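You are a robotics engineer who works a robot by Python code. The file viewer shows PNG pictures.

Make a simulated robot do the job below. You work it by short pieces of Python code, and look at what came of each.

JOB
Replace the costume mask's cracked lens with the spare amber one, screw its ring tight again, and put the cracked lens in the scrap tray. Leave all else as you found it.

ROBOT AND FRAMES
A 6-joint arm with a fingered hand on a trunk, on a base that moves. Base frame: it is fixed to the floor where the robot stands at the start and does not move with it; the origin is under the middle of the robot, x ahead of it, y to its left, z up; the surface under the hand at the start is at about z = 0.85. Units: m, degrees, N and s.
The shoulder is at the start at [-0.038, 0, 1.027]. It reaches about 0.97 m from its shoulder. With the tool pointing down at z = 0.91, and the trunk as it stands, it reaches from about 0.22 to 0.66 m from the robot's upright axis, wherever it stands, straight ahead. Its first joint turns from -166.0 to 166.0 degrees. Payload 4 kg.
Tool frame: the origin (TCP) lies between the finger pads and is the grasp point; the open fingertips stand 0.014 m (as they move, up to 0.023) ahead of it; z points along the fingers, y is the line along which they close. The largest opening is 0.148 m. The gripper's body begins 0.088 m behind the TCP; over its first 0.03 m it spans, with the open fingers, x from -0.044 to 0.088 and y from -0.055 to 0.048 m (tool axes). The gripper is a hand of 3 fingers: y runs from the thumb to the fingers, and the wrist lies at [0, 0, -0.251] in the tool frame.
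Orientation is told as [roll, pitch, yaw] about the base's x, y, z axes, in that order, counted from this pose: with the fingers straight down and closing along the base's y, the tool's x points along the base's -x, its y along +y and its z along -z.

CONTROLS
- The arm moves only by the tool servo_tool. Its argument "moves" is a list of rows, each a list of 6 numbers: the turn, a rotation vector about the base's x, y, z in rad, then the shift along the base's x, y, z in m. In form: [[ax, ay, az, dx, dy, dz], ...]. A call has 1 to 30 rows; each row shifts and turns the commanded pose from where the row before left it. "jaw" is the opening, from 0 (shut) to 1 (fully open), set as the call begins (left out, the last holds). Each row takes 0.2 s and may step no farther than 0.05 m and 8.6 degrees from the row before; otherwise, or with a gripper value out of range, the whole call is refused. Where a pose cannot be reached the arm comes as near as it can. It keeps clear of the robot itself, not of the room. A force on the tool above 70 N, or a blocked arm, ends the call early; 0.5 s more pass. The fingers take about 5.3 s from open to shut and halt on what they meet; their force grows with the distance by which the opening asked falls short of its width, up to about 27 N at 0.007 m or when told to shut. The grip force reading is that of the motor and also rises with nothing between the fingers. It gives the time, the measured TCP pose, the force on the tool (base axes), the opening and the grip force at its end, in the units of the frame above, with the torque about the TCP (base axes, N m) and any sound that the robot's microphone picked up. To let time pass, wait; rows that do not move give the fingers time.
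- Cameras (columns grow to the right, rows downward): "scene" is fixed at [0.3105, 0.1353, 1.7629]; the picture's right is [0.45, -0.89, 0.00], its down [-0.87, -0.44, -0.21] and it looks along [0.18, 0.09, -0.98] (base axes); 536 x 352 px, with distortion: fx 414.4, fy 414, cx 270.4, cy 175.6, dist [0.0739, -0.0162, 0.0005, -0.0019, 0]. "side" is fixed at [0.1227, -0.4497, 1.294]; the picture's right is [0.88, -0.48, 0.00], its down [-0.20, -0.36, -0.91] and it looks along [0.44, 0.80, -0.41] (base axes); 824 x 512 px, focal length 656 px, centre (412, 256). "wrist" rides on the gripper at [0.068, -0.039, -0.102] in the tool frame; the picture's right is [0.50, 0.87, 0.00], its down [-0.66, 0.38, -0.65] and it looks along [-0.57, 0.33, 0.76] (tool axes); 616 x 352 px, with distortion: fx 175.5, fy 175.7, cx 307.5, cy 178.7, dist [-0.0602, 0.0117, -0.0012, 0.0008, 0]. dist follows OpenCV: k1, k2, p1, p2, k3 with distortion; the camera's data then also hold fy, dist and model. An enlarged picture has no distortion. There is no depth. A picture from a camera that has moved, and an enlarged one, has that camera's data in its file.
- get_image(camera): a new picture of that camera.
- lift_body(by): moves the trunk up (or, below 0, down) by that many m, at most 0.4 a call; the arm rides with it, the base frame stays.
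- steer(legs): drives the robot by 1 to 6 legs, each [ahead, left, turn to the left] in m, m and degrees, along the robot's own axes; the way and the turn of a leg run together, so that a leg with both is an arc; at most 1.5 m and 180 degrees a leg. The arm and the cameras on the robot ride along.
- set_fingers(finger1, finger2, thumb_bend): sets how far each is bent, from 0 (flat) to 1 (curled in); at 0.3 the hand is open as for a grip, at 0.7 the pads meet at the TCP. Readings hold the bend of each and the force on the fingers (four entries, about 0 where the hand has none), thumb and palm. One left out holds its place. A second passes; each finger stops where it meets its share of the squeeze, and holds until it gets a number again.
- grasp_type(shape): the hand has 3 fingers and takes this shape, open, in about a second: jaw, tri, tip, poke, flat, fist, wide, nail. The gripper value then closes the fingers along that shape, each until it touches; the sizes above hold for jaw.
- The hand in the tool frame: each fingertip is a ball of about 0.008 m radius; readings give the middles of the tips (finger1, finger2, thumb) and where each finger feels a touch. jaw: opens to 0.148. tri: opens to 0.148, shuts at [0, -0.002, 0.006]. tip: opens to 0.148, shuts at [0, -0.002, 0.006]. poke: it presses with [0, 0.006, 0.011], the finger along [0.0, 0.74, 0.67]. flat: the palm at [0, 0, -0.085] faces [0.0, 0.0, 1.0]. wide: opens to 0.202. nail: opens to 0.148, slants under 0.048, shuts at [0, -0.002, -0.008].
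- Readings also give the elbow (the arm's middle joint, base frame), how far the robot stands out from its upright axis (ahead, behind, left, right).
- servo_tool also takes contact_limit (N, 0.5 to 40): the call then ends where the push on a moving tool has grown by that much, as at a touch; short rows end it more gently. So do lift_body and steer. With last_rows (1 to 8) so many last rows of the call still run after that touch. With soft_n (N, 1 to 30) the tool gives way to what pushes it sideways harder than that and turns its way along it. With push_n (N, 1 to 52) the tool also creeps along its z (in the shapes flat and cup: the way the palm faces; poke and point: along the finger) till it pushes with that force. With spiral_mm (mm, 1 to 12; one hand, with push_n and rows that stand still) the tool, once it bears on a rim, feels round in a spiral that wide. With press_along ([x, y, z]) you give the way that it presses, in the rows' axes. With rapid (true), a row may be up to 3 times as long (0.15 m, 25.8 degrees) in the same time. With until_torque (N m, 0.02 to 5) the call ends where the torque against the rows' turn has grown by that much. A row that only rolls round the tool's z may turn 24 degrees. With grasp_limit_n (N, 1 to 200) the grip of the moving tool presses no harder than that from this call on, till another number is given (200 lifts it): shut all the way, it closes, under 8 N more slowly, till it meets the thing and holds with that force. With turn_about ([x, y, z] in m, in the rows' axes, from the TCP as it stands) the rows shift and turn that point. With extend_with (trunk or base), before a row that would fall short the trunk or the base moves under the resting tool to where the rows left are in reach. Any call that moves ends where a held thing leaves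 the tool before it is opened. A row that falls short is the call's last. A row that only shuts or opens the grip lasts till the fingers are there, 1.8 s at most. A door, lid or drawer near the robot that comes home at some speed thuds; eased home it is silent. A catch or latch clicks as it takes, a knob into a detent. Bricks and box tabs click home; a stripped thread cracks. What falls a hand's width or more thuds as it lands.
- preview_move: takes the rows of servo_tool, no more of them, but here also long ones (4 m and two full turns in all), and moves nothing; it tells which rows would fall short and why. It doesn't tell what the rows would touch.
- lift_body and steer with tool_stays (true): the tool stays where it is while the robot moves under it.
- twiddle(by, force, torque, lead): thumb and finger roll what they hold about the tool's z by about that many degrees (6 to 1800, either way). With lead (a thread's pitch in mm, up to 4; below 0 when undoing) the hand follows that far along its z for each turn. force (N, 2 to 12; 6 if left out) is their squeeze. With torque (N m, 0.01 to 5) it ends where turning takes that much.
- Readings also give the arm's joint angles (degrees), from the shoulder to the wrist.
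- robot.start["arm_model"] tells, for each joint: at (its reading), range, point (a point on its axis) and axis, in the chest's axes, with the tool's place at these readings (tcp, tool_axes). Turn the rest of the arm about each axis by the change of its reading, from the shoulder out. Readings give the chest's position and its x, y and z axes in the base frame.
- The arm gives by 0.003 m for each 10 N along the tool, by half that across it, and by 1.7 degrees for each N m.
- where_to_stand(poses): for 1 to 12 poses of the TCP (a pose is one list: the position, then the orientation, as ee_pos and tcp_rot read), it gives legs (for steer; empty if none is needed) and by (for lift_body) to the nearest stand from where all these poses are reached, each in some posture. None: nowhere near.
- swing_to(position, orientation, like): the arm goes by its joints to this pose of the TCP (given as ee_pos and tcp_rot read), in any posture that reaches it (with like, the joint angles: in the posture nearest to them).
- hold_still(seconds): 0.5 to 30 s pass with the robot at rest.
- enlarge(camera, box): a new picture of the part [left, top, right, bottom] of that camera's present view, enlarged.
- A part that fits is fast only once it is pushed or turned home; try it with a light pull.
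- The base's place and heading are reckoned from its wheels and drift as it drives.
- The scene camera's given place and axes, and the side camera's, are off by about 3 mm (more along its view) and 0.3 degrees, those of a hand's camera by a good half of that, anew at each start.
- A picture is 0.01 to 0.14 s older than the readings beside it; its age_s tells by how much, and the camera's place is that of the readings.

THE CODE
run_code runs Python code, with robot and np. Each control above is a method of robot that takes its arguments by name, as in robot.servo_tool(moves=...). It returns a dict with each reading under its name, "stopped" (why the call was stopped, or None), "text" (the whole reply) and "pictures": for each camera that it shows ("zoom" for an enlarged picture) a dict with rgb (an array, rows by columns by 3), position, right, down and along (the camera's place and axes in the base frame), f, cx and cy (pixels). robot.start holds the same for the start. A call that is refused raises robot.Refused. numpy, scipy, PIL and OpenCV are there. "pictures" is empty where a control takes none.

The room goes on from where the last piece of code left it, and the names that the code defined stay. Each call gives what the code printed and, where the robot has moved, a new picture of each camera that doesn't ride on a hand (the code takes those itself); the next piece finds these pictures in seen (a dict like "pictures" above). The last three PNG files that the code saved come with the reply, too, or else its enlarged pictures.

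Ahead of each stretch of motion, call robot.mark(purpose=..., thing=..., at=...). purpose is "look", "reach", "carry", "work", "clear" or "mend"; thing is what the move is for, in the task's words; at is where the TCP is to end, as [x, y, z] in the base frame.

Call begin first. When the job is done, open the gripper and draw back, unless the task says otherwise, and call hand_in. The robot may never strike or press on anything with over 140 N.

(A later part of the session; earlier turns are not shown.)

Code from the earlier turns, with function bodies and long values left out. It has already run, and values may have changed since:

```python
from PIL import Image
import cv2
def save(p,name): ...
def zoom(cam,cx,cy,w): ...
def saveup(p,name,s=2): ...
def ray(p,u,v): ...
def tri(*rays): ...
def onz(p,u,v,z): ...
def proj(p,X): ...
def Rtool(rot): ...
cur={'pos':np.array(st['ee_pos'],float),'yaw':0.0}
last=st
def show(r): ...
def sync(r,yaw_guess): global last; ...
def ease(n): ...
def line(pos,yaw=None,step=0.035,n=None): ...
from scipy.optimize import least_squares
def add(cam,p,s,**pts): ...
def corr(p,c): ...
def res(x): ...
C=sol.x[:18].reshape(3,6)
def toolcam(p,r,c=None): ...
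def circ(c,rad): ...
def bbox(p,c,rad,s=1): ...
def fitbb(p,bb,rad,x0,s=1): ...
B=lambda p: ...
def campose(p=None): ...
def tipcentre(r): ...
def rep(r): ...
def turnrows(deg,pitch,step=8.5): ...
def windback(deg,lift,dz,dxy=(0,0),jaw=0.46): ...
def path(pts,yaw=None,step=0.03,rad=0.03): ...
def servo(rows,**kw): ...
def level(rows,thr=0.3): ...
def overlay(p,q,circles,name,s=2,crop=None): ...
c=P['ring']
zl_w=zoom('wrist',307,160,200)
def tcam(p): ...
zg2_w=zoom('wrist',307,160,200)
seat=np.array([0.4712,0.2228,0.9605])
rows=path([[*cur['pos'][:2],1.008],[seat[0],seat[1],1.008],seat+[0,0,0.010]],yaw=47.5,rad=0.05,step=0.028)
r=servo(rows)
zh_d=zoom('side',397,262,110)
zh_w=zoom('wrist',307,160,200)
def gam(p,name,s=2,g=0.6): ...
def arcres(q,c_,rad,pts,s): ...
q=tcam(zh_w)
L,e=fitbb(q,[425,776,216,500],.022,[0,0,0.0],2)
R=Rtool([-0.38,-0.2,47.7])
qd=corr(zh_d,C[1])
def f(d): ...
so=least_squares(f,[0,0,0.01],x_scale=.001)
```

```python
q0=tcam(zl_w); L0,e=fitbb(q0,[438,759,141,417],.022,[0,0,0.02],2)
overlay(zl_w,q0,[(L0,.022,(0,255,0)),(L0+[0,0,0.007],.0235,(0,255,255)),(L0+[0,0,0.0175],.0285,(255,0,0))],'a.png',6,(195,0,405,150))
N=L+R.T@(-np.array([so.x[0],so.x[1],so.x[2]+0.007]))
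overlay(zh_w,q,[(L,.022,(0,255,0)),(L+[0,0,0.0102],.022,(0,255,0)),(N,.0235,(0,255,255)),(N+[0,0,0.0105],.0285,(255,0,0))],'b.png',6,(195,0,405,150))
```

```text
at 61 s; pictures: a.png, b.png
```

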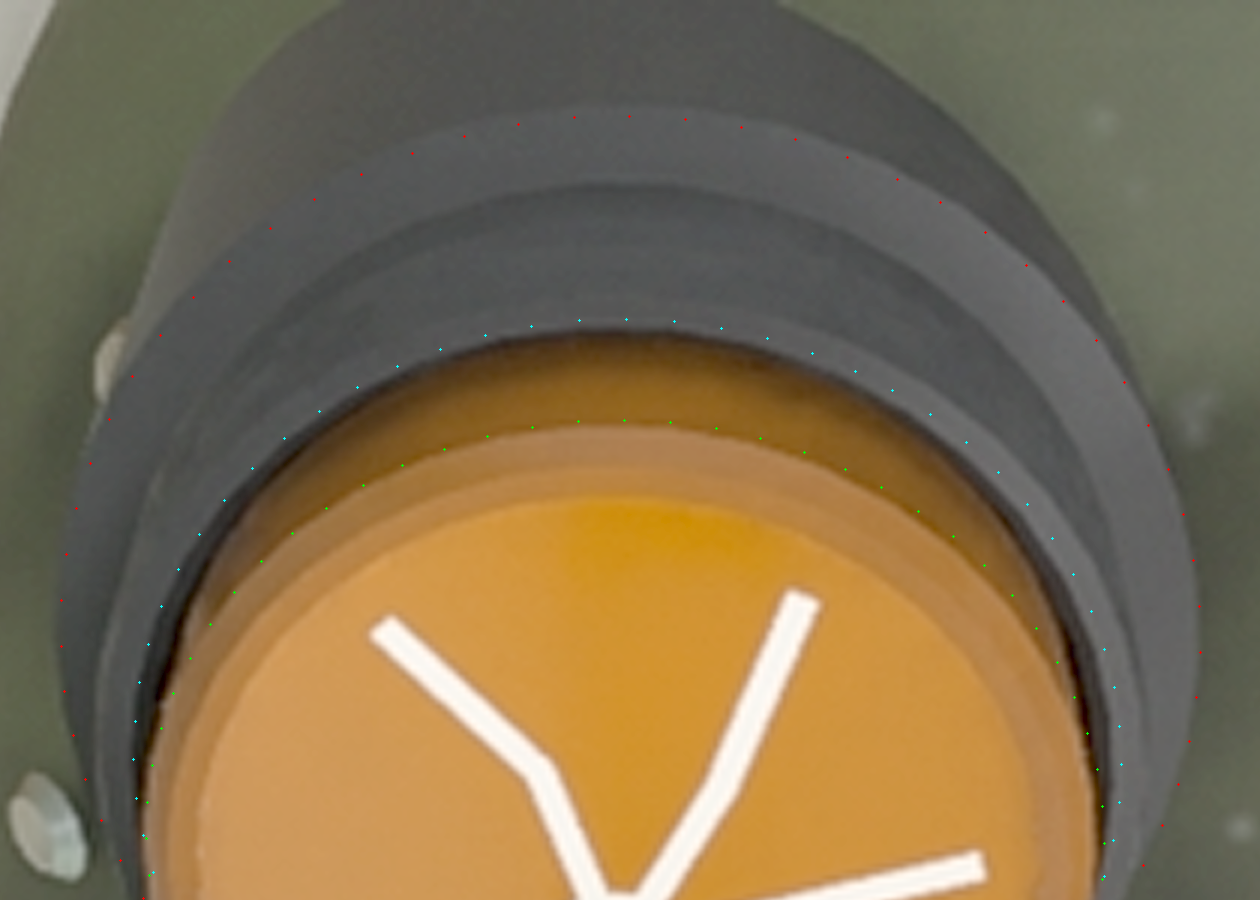

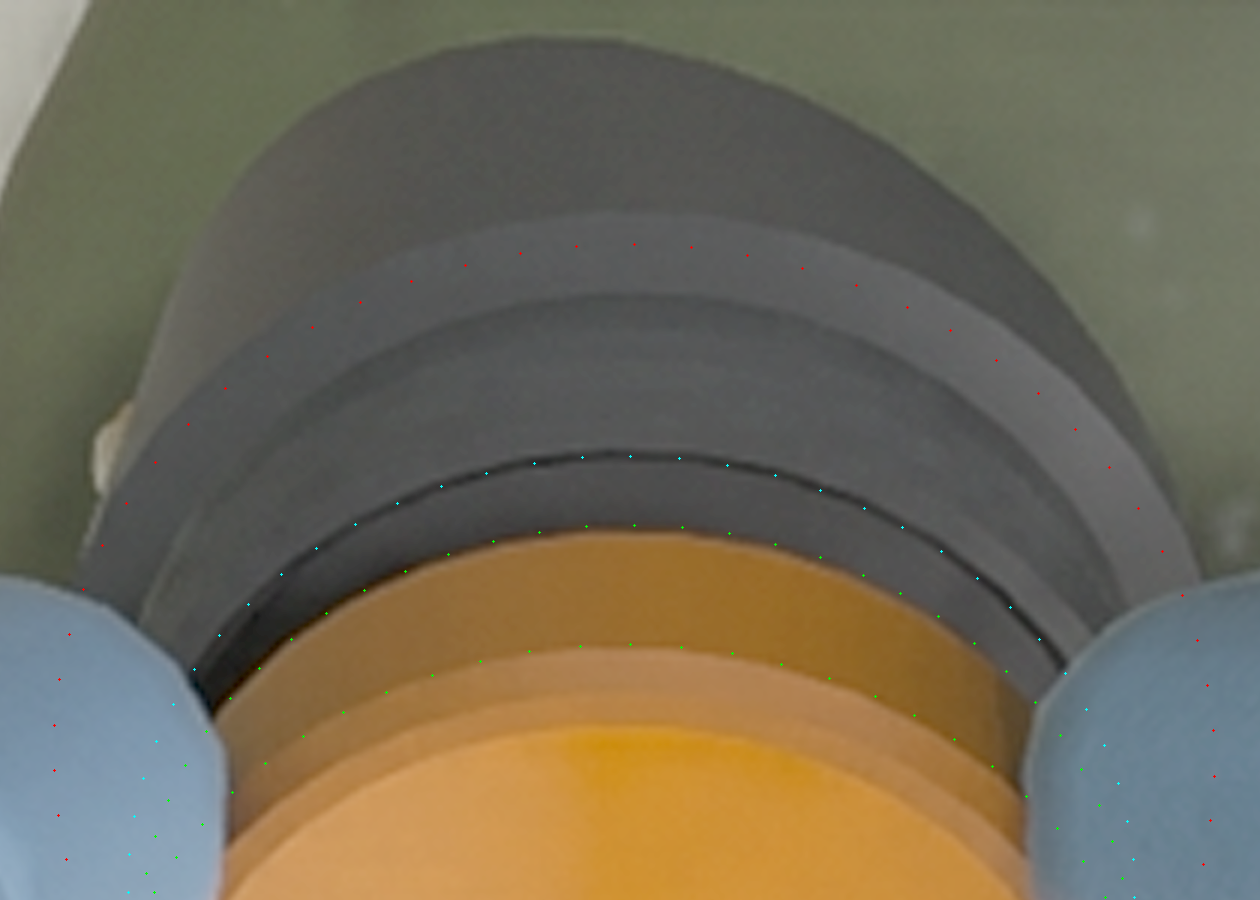

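```python
rows=np.array(line(cur['pos']+[0,0,-0.0125],step=0.0018)); rows[:2,3]+=0.0002; rows[:2,4]+=0.0004
rows[:2,0]+=np.radians(0.12); rows[:2,1]+=np.radians(0.06)
r=servo(rows,contact_limit=3); rep(r)
zd=zoom('side',397,262,110)
overlay(zd,corr(zd,C[1]),[(np.array([c[0],c[1],0.9537]),.022,(0,255,0)),(np.array([c[0],c[1],0.9547]),.0195,(0,0,255))],'a.png',3,(220,100,630,380))
z_=zoom('wrist',307,160,200); gam(z_,'b.png')
```

```text
t 63.5 pos [0.4708, 0.2261, 0.9634] rot [0.1, -0.4, 47.5] F [-0.3, 0.9, 0.1] T [0.0, 0.05, -0.02] w 0.0396 g 7.5 stop stopped in row 9: the force on the tool changed by as much as was asked; the commanded pose now lies on the row's line, as far along as the tool got
  ff [7.7, 7.9, 0.0, 0.0, 8.2, 0.0] tips [[0.0226, 0.0132, 0.0052], [-0.0239, 0.0133, 0.0062], [0.0002, -0.0285, 0.006]] touch [[0.0199, 0.0097, 0.006], [-0.0194, 0.0098, 0.0057], [-0.0009, -0.0227, 0.0065]]
  cam [0.4723 0.2246 0.9628] [ 0.0757 -0.3307 47.7105] tipc [-0.0007 -0.0012] 0.027353739543273803 [ 0.0013 -0.0003  0.    ]
   joints allow a turn about the tool's z of: [280.0, -60.0]
   stopped in row 9: the force on the tool changed by as much as was asked; the commanded pose now lies on the row's line, as far along as the tool got
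at 63 s; pictures: scene, side, a.png, b.png
```

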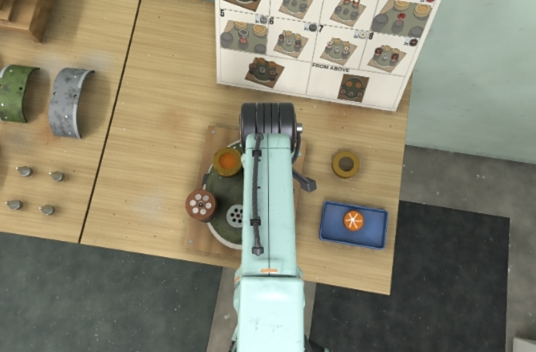

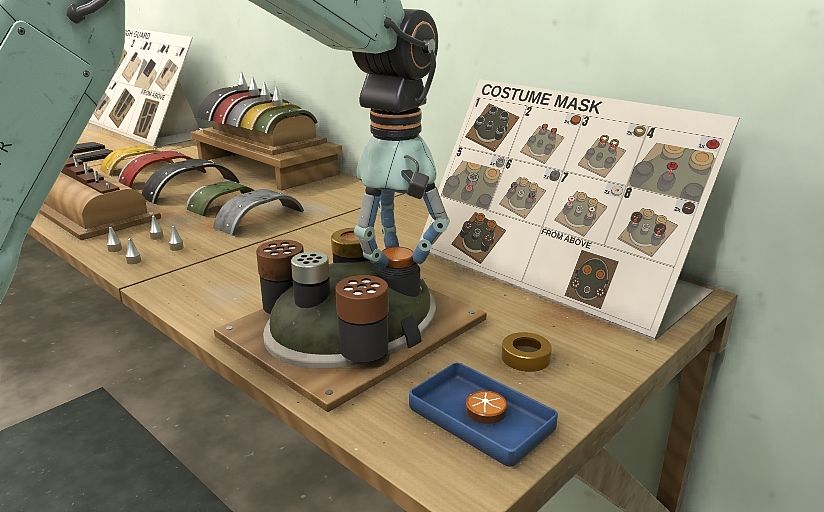

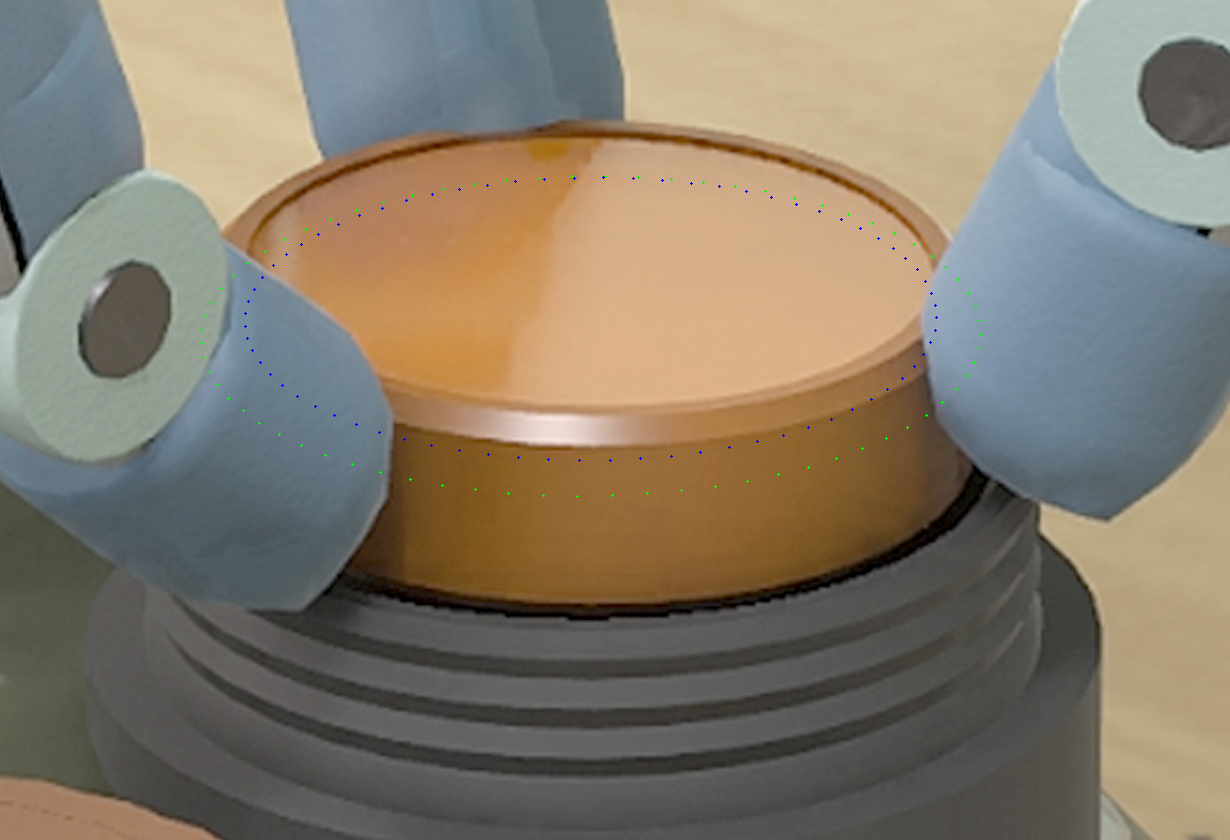

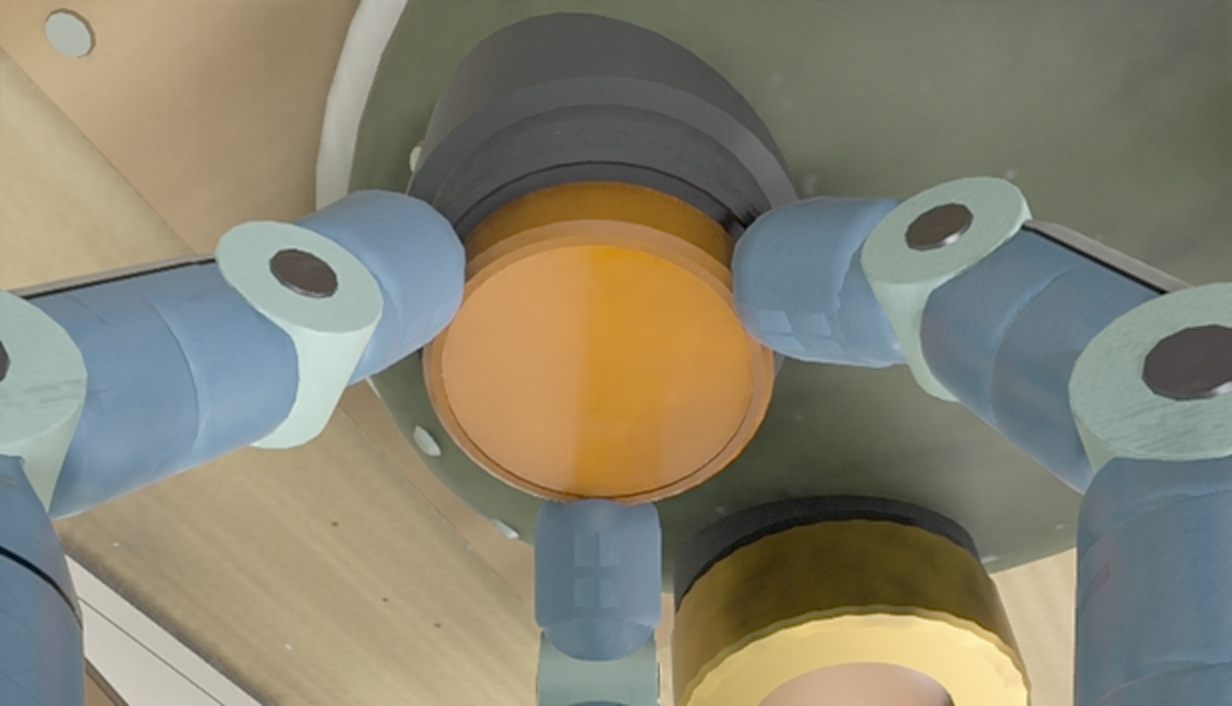

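```python
rows=[[0,0,0,-0.0002,-0.0006,0],[0,0,0,-0.0001,-0.0005,0]]+[[0]*6]*5
r=servo(rows,push_n=3); rep(r)
zd=zoom('side',397,262,110)
overlay(zd,corr(zd,C[1]),[(np.array([c[0],c[1],0.9537]),.022,(0,255,0)),(np.array([c[0],c[1],0.9547]),.0195,(0,0,255))],'a.png',3,(220,100,630,380))
z_=zoom('wrist',307,160,200); gam(z_,'b.png')
```

```text
t 65.0 pos [0.4711, 0.2256, 0.9635] rot [0.1, -0.3, 47.5] F [-0.3, 1.4, 3.1] T [0.0, 0.09, -0.03] w 0.0393 g 7.9 stop None
  ff [9.6, 7.7, 0.0, 0.0, 7.6, 0.0] tips [[0.0226, 0.0132, 0.0052], [-0.0239, 0.0133, 0.0062], [0.0002, -0.0285, 0.006]] touch [[0.0194, 0.011, 0.0085], [-0.0194, 0.0107, 0.0065], [-0.0016, -0.0228, 0.0059]]
  cam [0.4725 0.2241 0.9629] [ 0.1455 -0.32   47.6478] tipc [-0.0007 -0.0012] 0.027353739543273803 [ 0.0013 -0.0003  0.    ]
   mean force: [-0.4, 0.92, 2.63]
   joints allow a turn about the tool's z of: [280.0, -60.0]
at 65 s; pictures: scene, side, a.png, b.png
```

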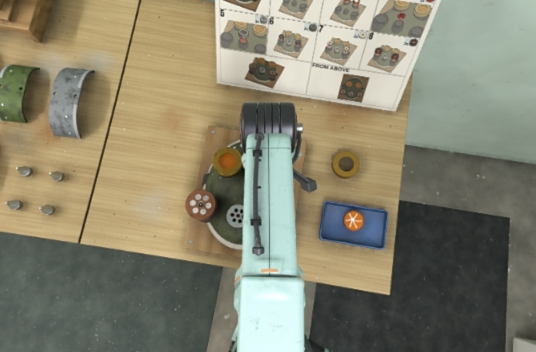

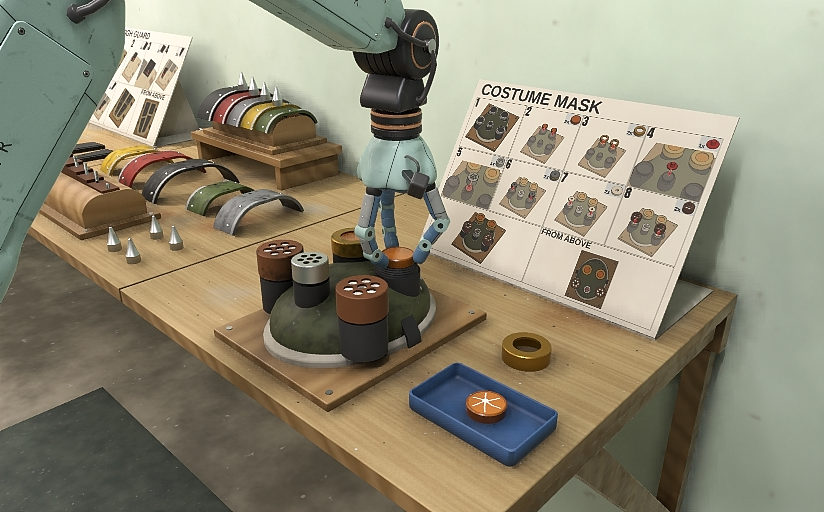

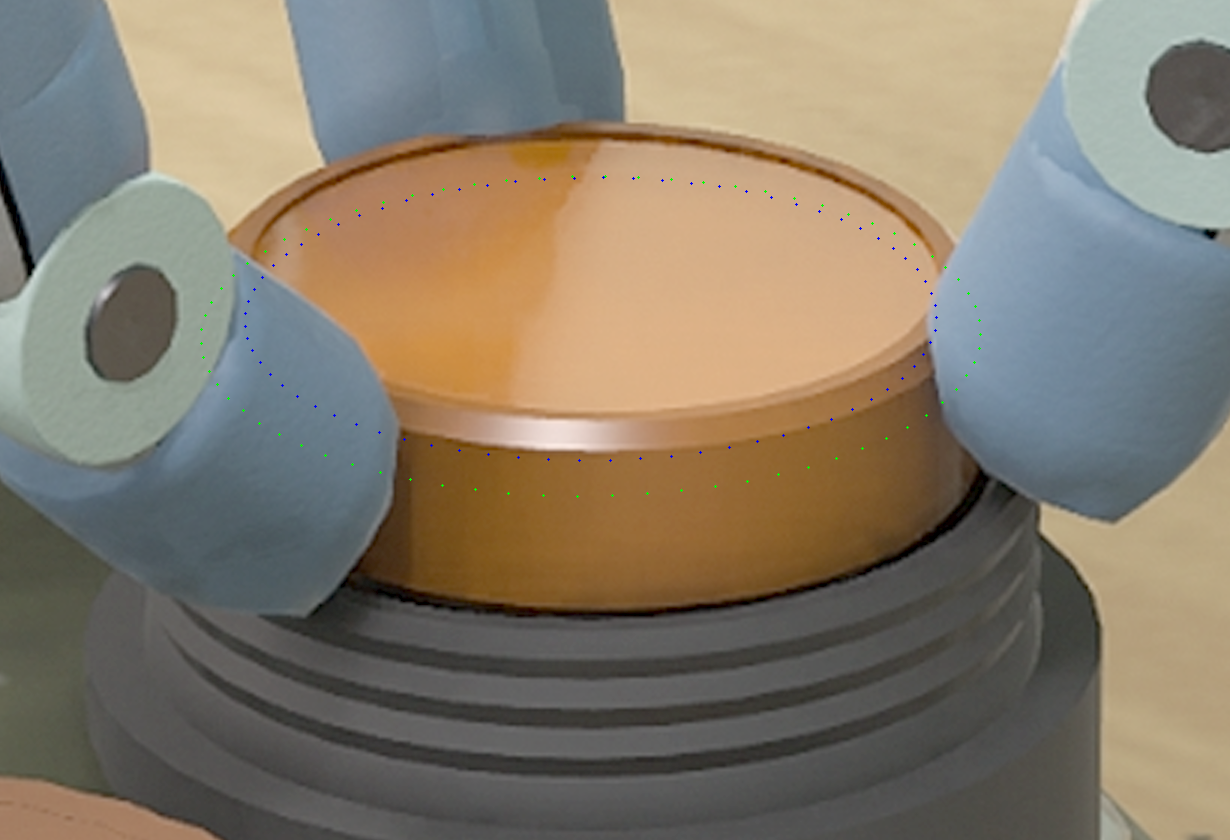

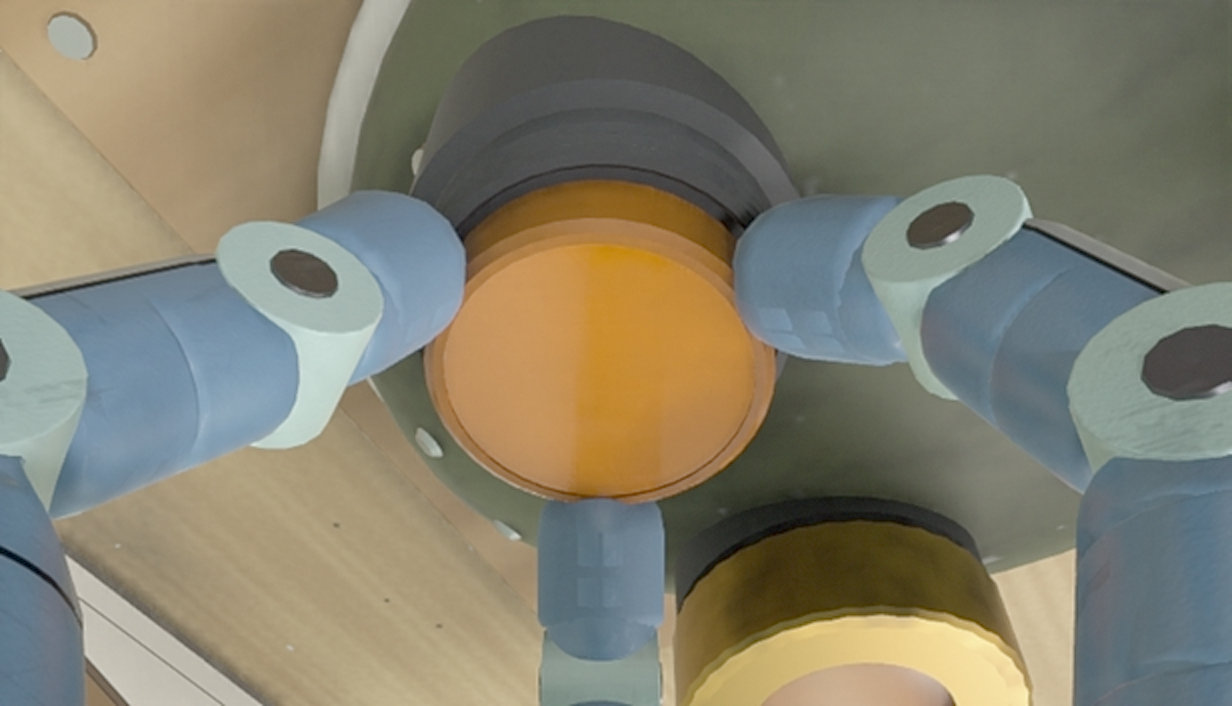

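```python
robot.mark(purpose='clear',thing="the spare amber lens",at=(cur['pos']+[0,0,0.03]).tolist())
r=servo([[0]*6],jaw=0.35); rep(r)
zd=zoom('side',397,262,110)
overlay(zd,corr(zd,C[1]),[(np.array([c[0],c[1],0.9537]),.022,(0,255,0)),(np.array([c[0],c[1],0.9547]),.0195,(0,0,255))],'a.png',3,(220,100,630,380))
z_=zoom('wrist',307,160,200); gam(z_,'b.png')
```

```text
t 66.0 pos [0.4713, 0.2245, 0.9608] rot [0.0, -0.4, 47.6] F [0.4, 0.2, 0.2] T [-0.02, 0.01, 0.0] w 0.0518 g 0.0 stop None
  ff [0.0, 0.0, 0.0, 0.0, 0.1, 0.0] tips [[0.0283, 0.0169, 0.0069], [-0.0294, 0.0163, 0.0057], [-0.0006, -0.0335, 0.0053]] touch None
  cam [0.4718 0.2248 0.9623] [-0.0359 -0.3531 47.6038] tipc [-0.0004 -0.0001] 0.03335806404389065 [0.0004 0.0002 0.    ]
   mean force: [-0.02, 0.45, 0.91]
   joints allow a turn about the tool's z of: [280.0, -60.0]
at 66 s; pictures: scene, side, a.png, b.png
```

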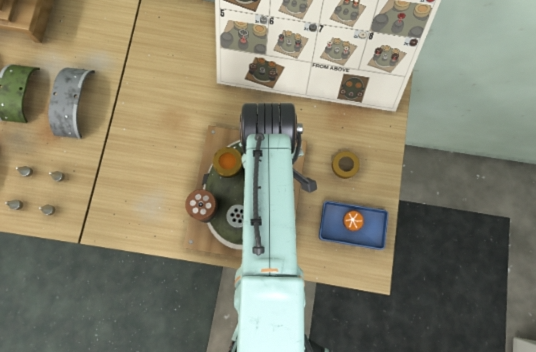

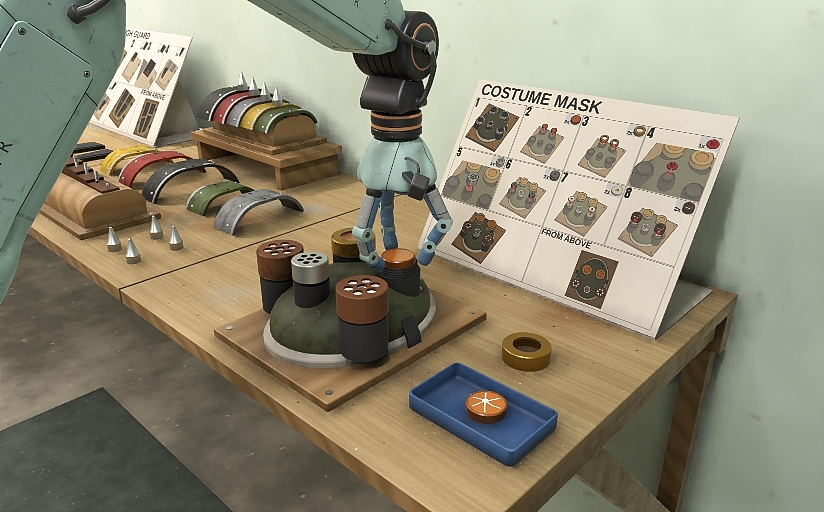

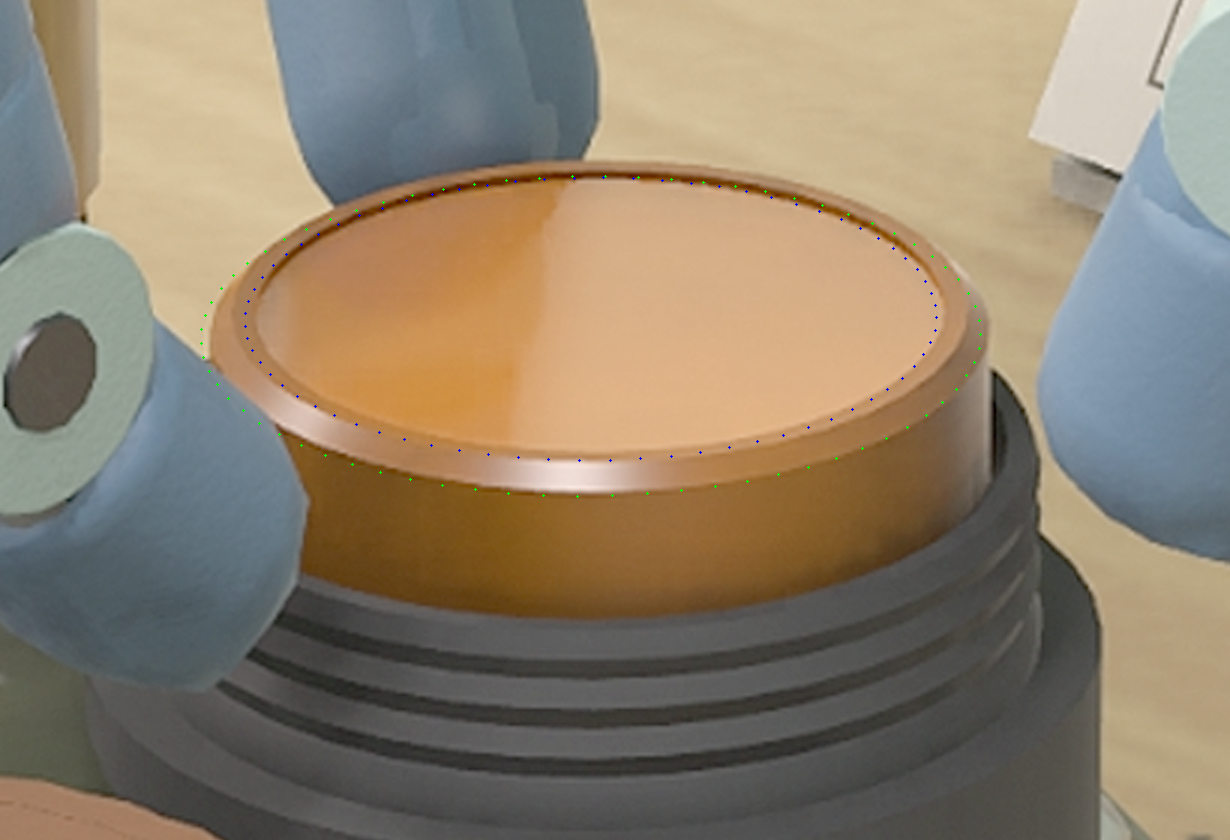

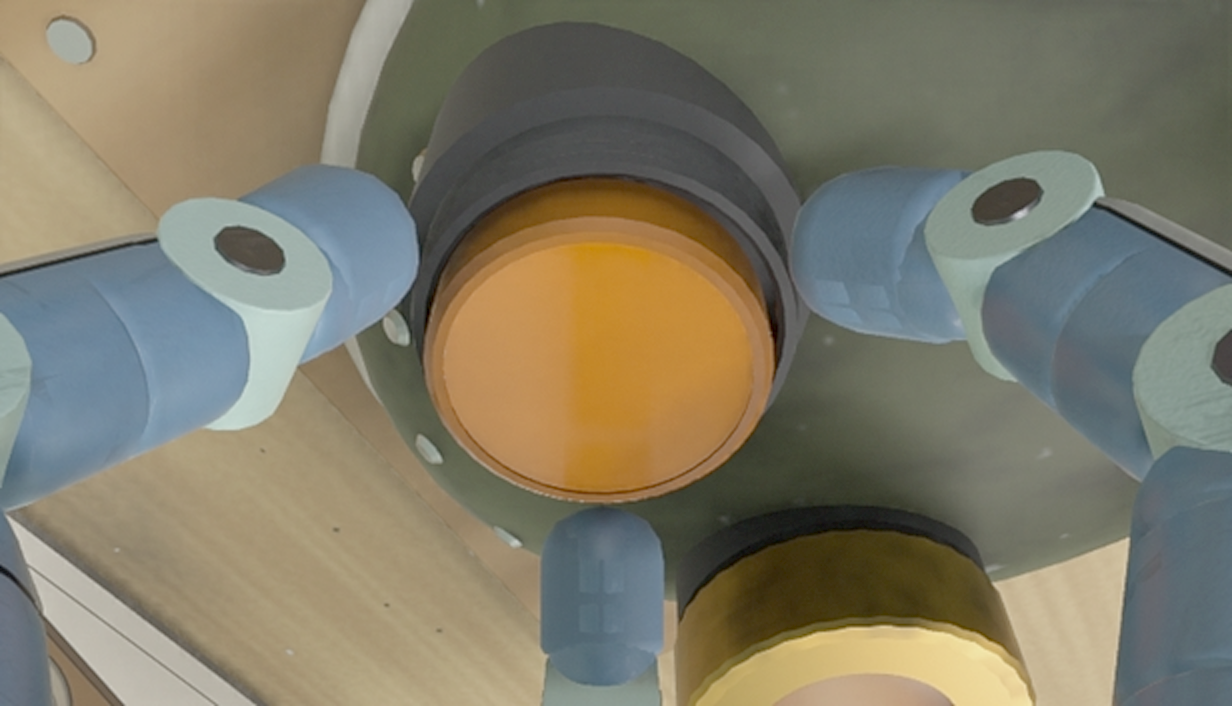

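```python
cur['pos']=np.array([0.4713,0.2245,0.9610]); cur['yaw']=47.6
pg=np.array([0.5752,0.0840,0.8688])
robot.mark(purpose='reach',thing="the ring",at=pg.tolist())
rows=level(path([[*cur['pos'][:2],1.005],[pg[0],pg[1],0.99],pg+[0,0,0.02]],yaw=75,rad=0.05,step=0.035))
pv=robot.preview_move(moves=rows.tolist())['text']; assert pv.startswith('every row'),pv
r=servo(rows,jaw=0.49); rep(r)
zr_w=zoom('wrist',307,160,200); saveup(zr_w,'a.png')
zn_d=zoom('side',397,268,120); zn_s=zoom('scene',268,168,80); save(zn_d,'b.png'); saveup(zn_s,'c.png')
```

```text
t 68.8 pos [0.5733, 0.0849, 0.8895] rot [0.2, -0.1, 74.7] F [0.0, -0.3, -0.5] T [0.0, 0.01, 0.0] w 0.0722 g 0.0 stop None
  ff [0.0, 0.0, 0.0, 0.0, 0.0, 0.0] tips [[0.0381, 0.0215, 0.0044], [-0.0381, 0.0222, 0.0058], [0.0, -0.0447, 0.0063]] touch None
  cam [0.5756 0.0825 0.8897] [ 0.1278 -0.0352 74.5955] tipc [-0.0002 -0.0005] 0.04418255895590076 [ 0.0006  0.0001 -0.    ]
   joints allow a turn about the tool's z of: [320.0, -10.0]
at 69 s; pictures: scene, side, a.png, b.png, c.png
```

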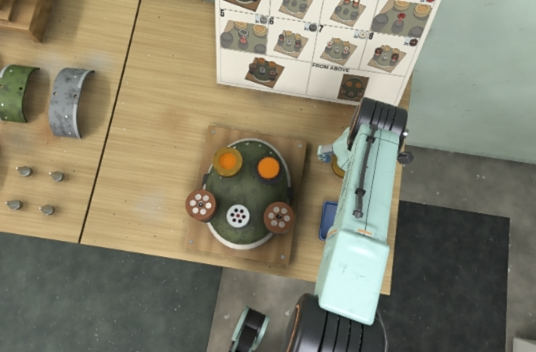

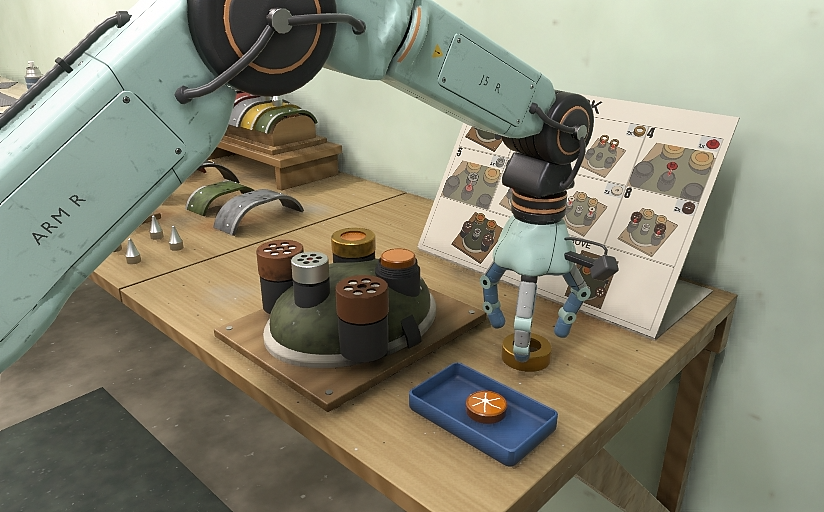

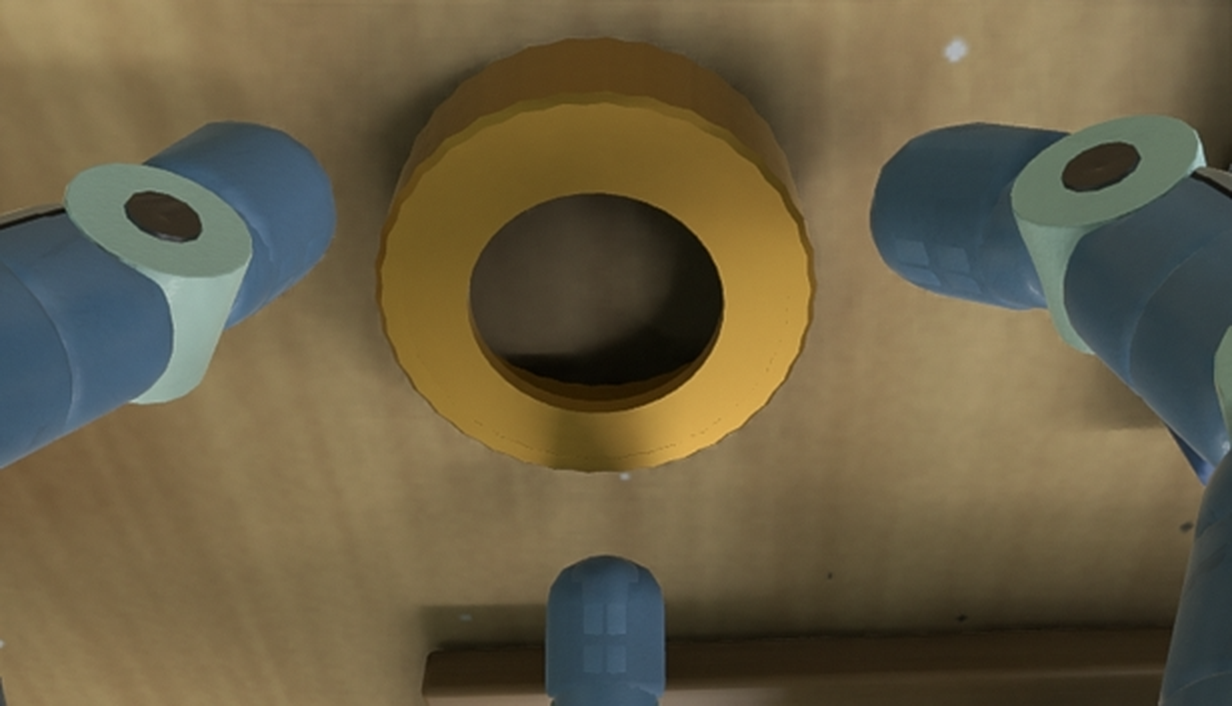

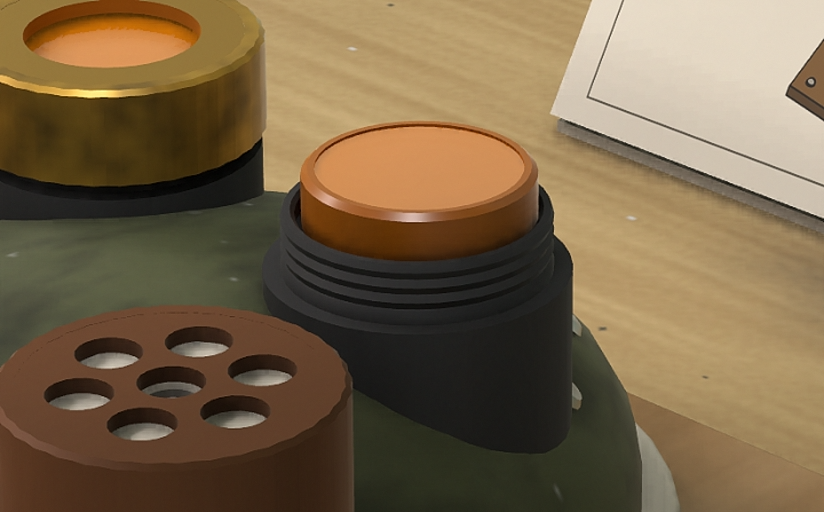

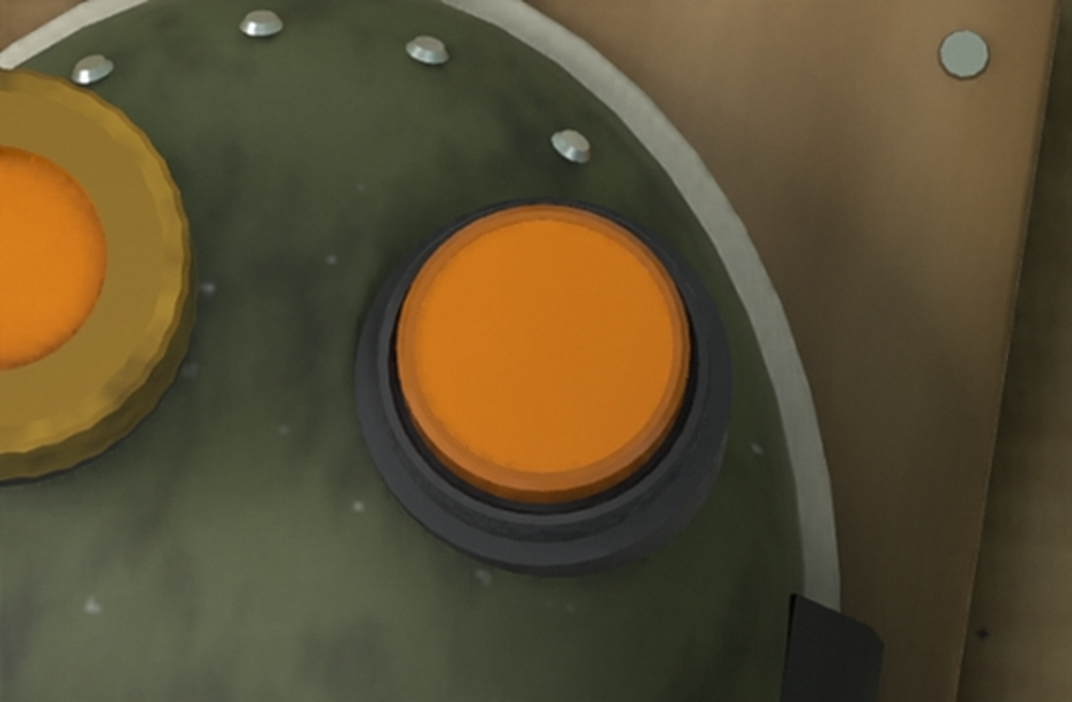

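```python
x,e=fitbb(tcam(zr_w),[470,724,193,412],.0173,[0,0,0.02],2)
d=Rtool(last['tcp_rot'])@(x-[0.0006,-0.0014,0.0003]); print(x,e,d)
assert np.linalg.norm(d-[0,0,-0.02])<0.004
r=servo(line(cur['pos']+d,step=0.008),jaw=0.46); show(r)
r=servo([[0]*6],jaw=0.33,grasp_limit_n=200); rep(r)
zw_=zoom('wrist',307,178,260); saveup(zw_,'a.png')
```

```text
[-0.     -0.0017  0.0214] [-0.2976  0.2983  0.3221 -0.3773] [ 0.0004  0.0006 -0.0211]
t 69.9 pos [0.5748, 0.0848, 0.8665] rot [0.2, -0.1, 75.2] F [-0.2, 0.1, -0.1] T [0.04, -0.01, 0.01] w 0.0669 g 0.0 stop None
t 71.2 pos [0.5748, 0.0848, 0.8666] rot [0.2, -0.1, 75.2] F [-0.1, -0.6, 0.3] T [0.0, 0.0, 0.0] w 0.0528 g 15.3 stop None
  ff [15.1, 15.2, 0.1, 0.0, 15.6, 0.0] tips [[0.0303, 0.0167, 0.007], [-0.0301, 0.0176, 0.0058], [-0.0004, -0.0335, 0.0061]] touch [[0.0246, 0.0149, 0.0061], [-0.0249, 0.0149, 0.0071], [0.0002, -0.0279, 0.0068]]
  cam [0.5746 0.0838 0.8682] [ 0.197  -0.0064 75.1308] tipc [-0.0001  0.0008] 0.034331248645671025 [-0.0008  0.0004  0.    ]
   mean force: [-0.1, -0.01, 0.01]
   joints allow a turn about the tool's z of: [320.0, -10.0]
at 71 s; pictures: scene, side, a.png
```

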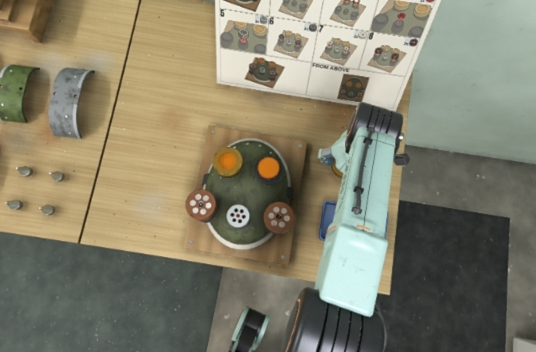

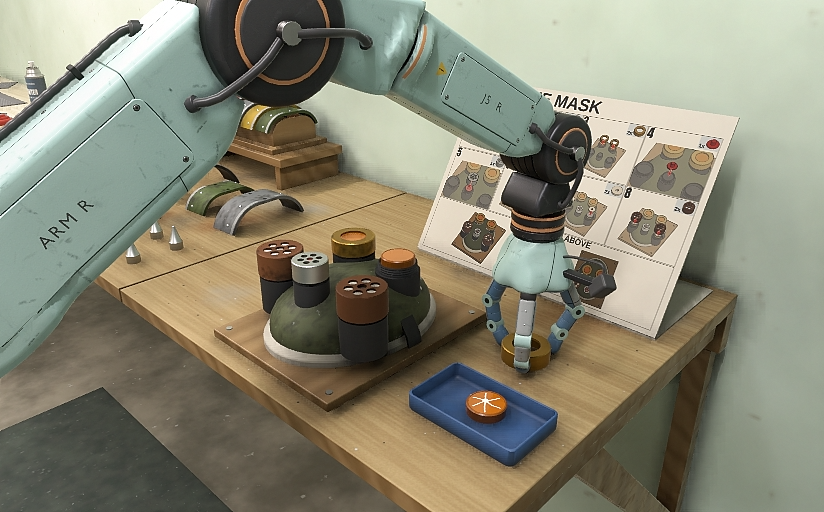

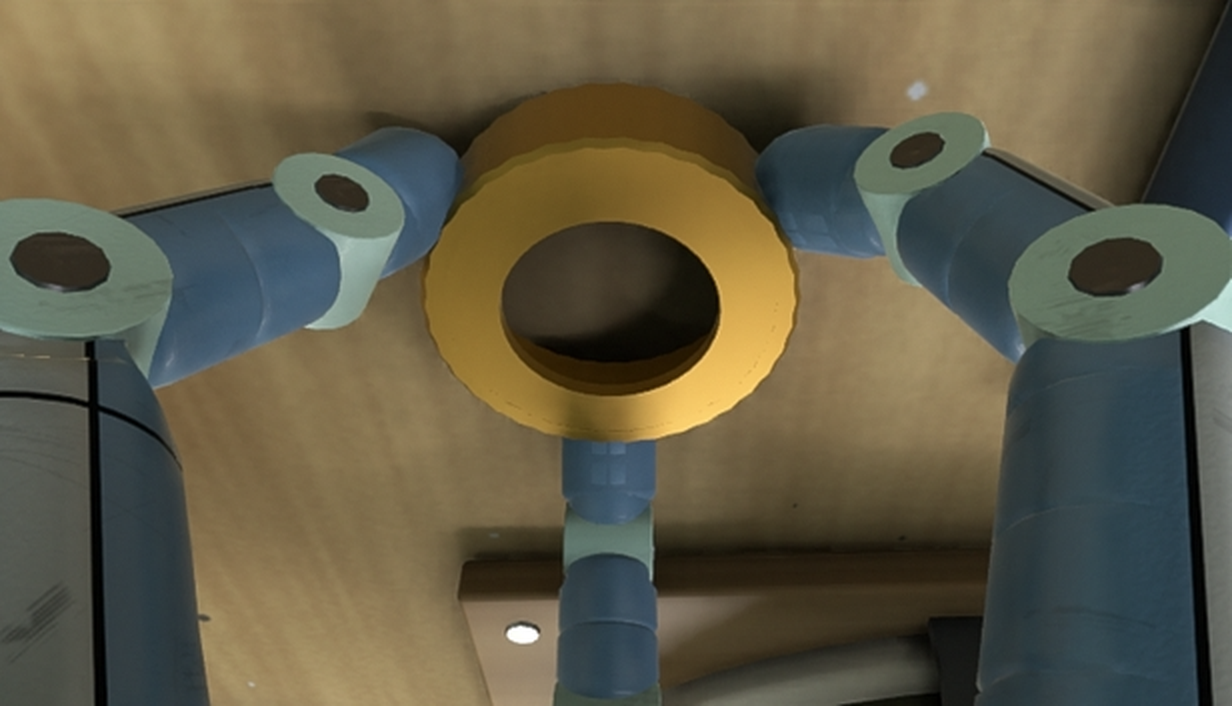

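```python
print(fitbb(tcam(zw_),[501,720,222,396],.0173,[0,0,0],2), cur)
on=np.array([0.4718,0.2235,0.9645])
robot.mark(purpose='carry',thing="the ring, onto the eye's neck",at=on.tolist())
rows=path([[*cur['pos'][:2],1.005],[on[0],on[1],1.012],on+[0,0,0.017]],yaw=99,rad=0.05,step=0.03)
hy=np.abs(rows[:,4]); rows[:,2]=np.radians(99-cur['yaw'])*hy/hy.sum()
print(np.degrees(rows[:,2]).max())
pv=robot.preview_move(moves=rows.tolist())['text']; assert pv.startswith('every row'),pv
r=servo(rows); rep(r)
zo_d=zoom('side',390,255,140); save(zo_d,'a.png')
zo_w=zoom('wrist',307,160,200); gam(zo_w,'b.png')
```

```text
(array([ 0.0003,  0.    , -0.0014]), array([-0.1366,  0.1368,  0.1585, -0.1896])) {'pos': array([0.5756, 0.0846, 0.8677]), 'yaw': np.float64(75.0)}
3.898782515460631
t 74.4 pos [0.4706, 0.2215, 0.9804] rot [0.1, 0.2, 98.8] F [0.3, 0.7, -0.4] T [-0.02, -0.01, -0.01] w 0.0528 g 14.8 stop None
  ff [13.9, 13.8, 0.1, 0.0, 14.0, 0.0] tips [[0.0303, 0.0167, 0.007], [-0.0301, 0.0176, 0.0058], [-0.0004, -0.0335, 0.0061]] touch [[0.0248, 0.0143, 0.0062], [-0.0246, 0.0148, 0.0057], [0.0005, -0.0274, 0.0062]]
  cam [0.4712 0.2207 0.9808] [ 0.0716  0.1635 98.8242] tipc [-0.0001  0.0008] 0.034331248645671025 [-0.0008  0.      0.    ]
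   joints allow a turn about the tool's z of: [330.0, -10.0]
at 74 s; pictures: scene, side, a.png, b.png
```

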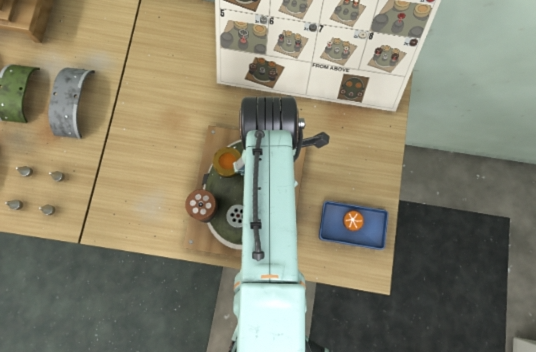

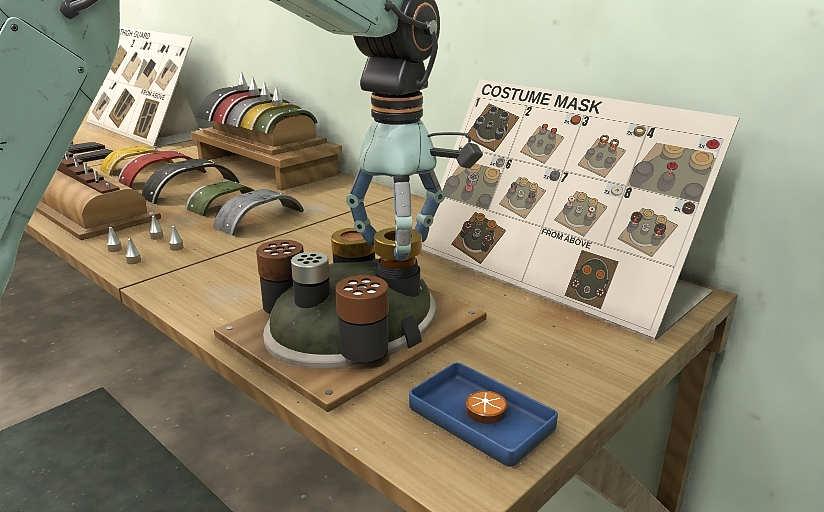

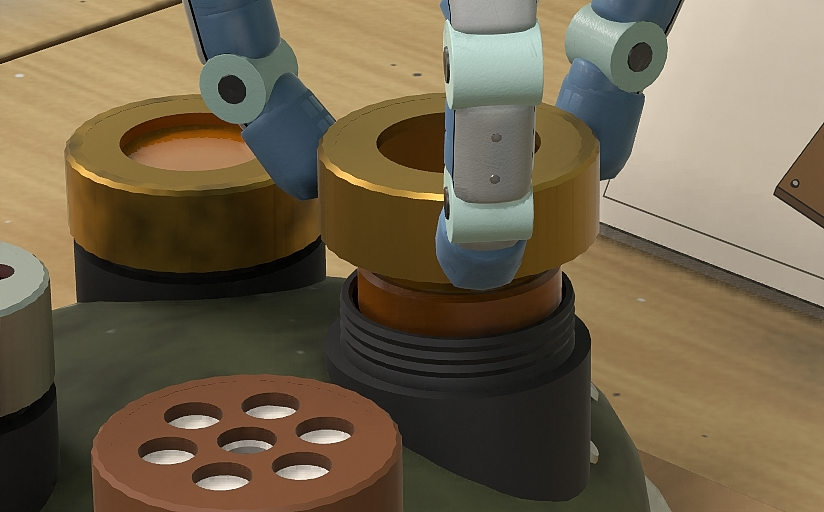

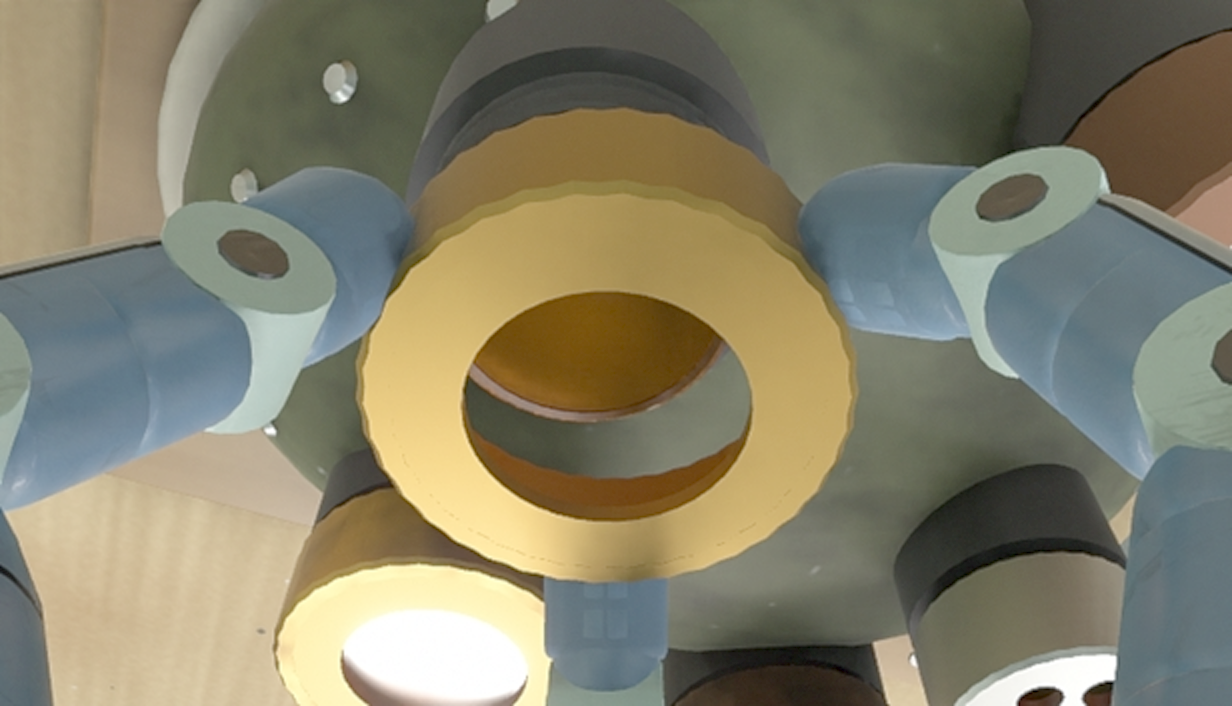

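```python
q=tcam(zo_w); Rg,e=fitbb(q,[464,752,291,521],.0173,[0,0,0.0],2); print(Rg,e)
R=Rtool([0.08,0.18,98.8]); qd=corr(zo_d,C[1])
b0=bbox(qd,c,.0173); print(b0)
def f(d):
    lens_t=Rg+R.T@(-d+np.array([0.00065,0.0003,-0.004]))
    sh_t=Rg+R.T@(-d+np.array([0,0,-0.0215]))
    a=arcres(q,lens_t,.022,[(592,422),(500,398),(690,383)],2)
    s_=arcres(q,sh_t,.0289,[(600,46),(480,85),(720,92)],2)
    b=bbox(qd,c+d,.0173)-b0
    return np.r_[a,s_,b[2]-(112-212.5),(b[0]+b[1])/2-2]
so=least_squares(f,[0,0,0.02],x_scale=.001); print(so.x,so.fun); d=so.x
overlay(zo_w,q,[(Rg,.0173,(0,255,0)),(Rg+R.T@(-d+np.array([0.00065,0.0003,-0.004])),.022,(0,0,255)),(Rg+R.T@(-d+np.array([0,0,-0.0215])),.0289,(255,0,0))],'b.png',4,(175,0,435,270))
```

```text
[ 0.0004  0.     -0.0012] [-0.4123  0.4127  0.4777 -0.5714]
[376.5608 537.4365 212.8392 278.1518]
[-0.001  -0.0026  0.0249] [ 2.2187  2.3978 -3.8861  2.7505 -2.8001  1.8335 -0.0994 -1.7423]
at 74 s; pictures: b.png
```

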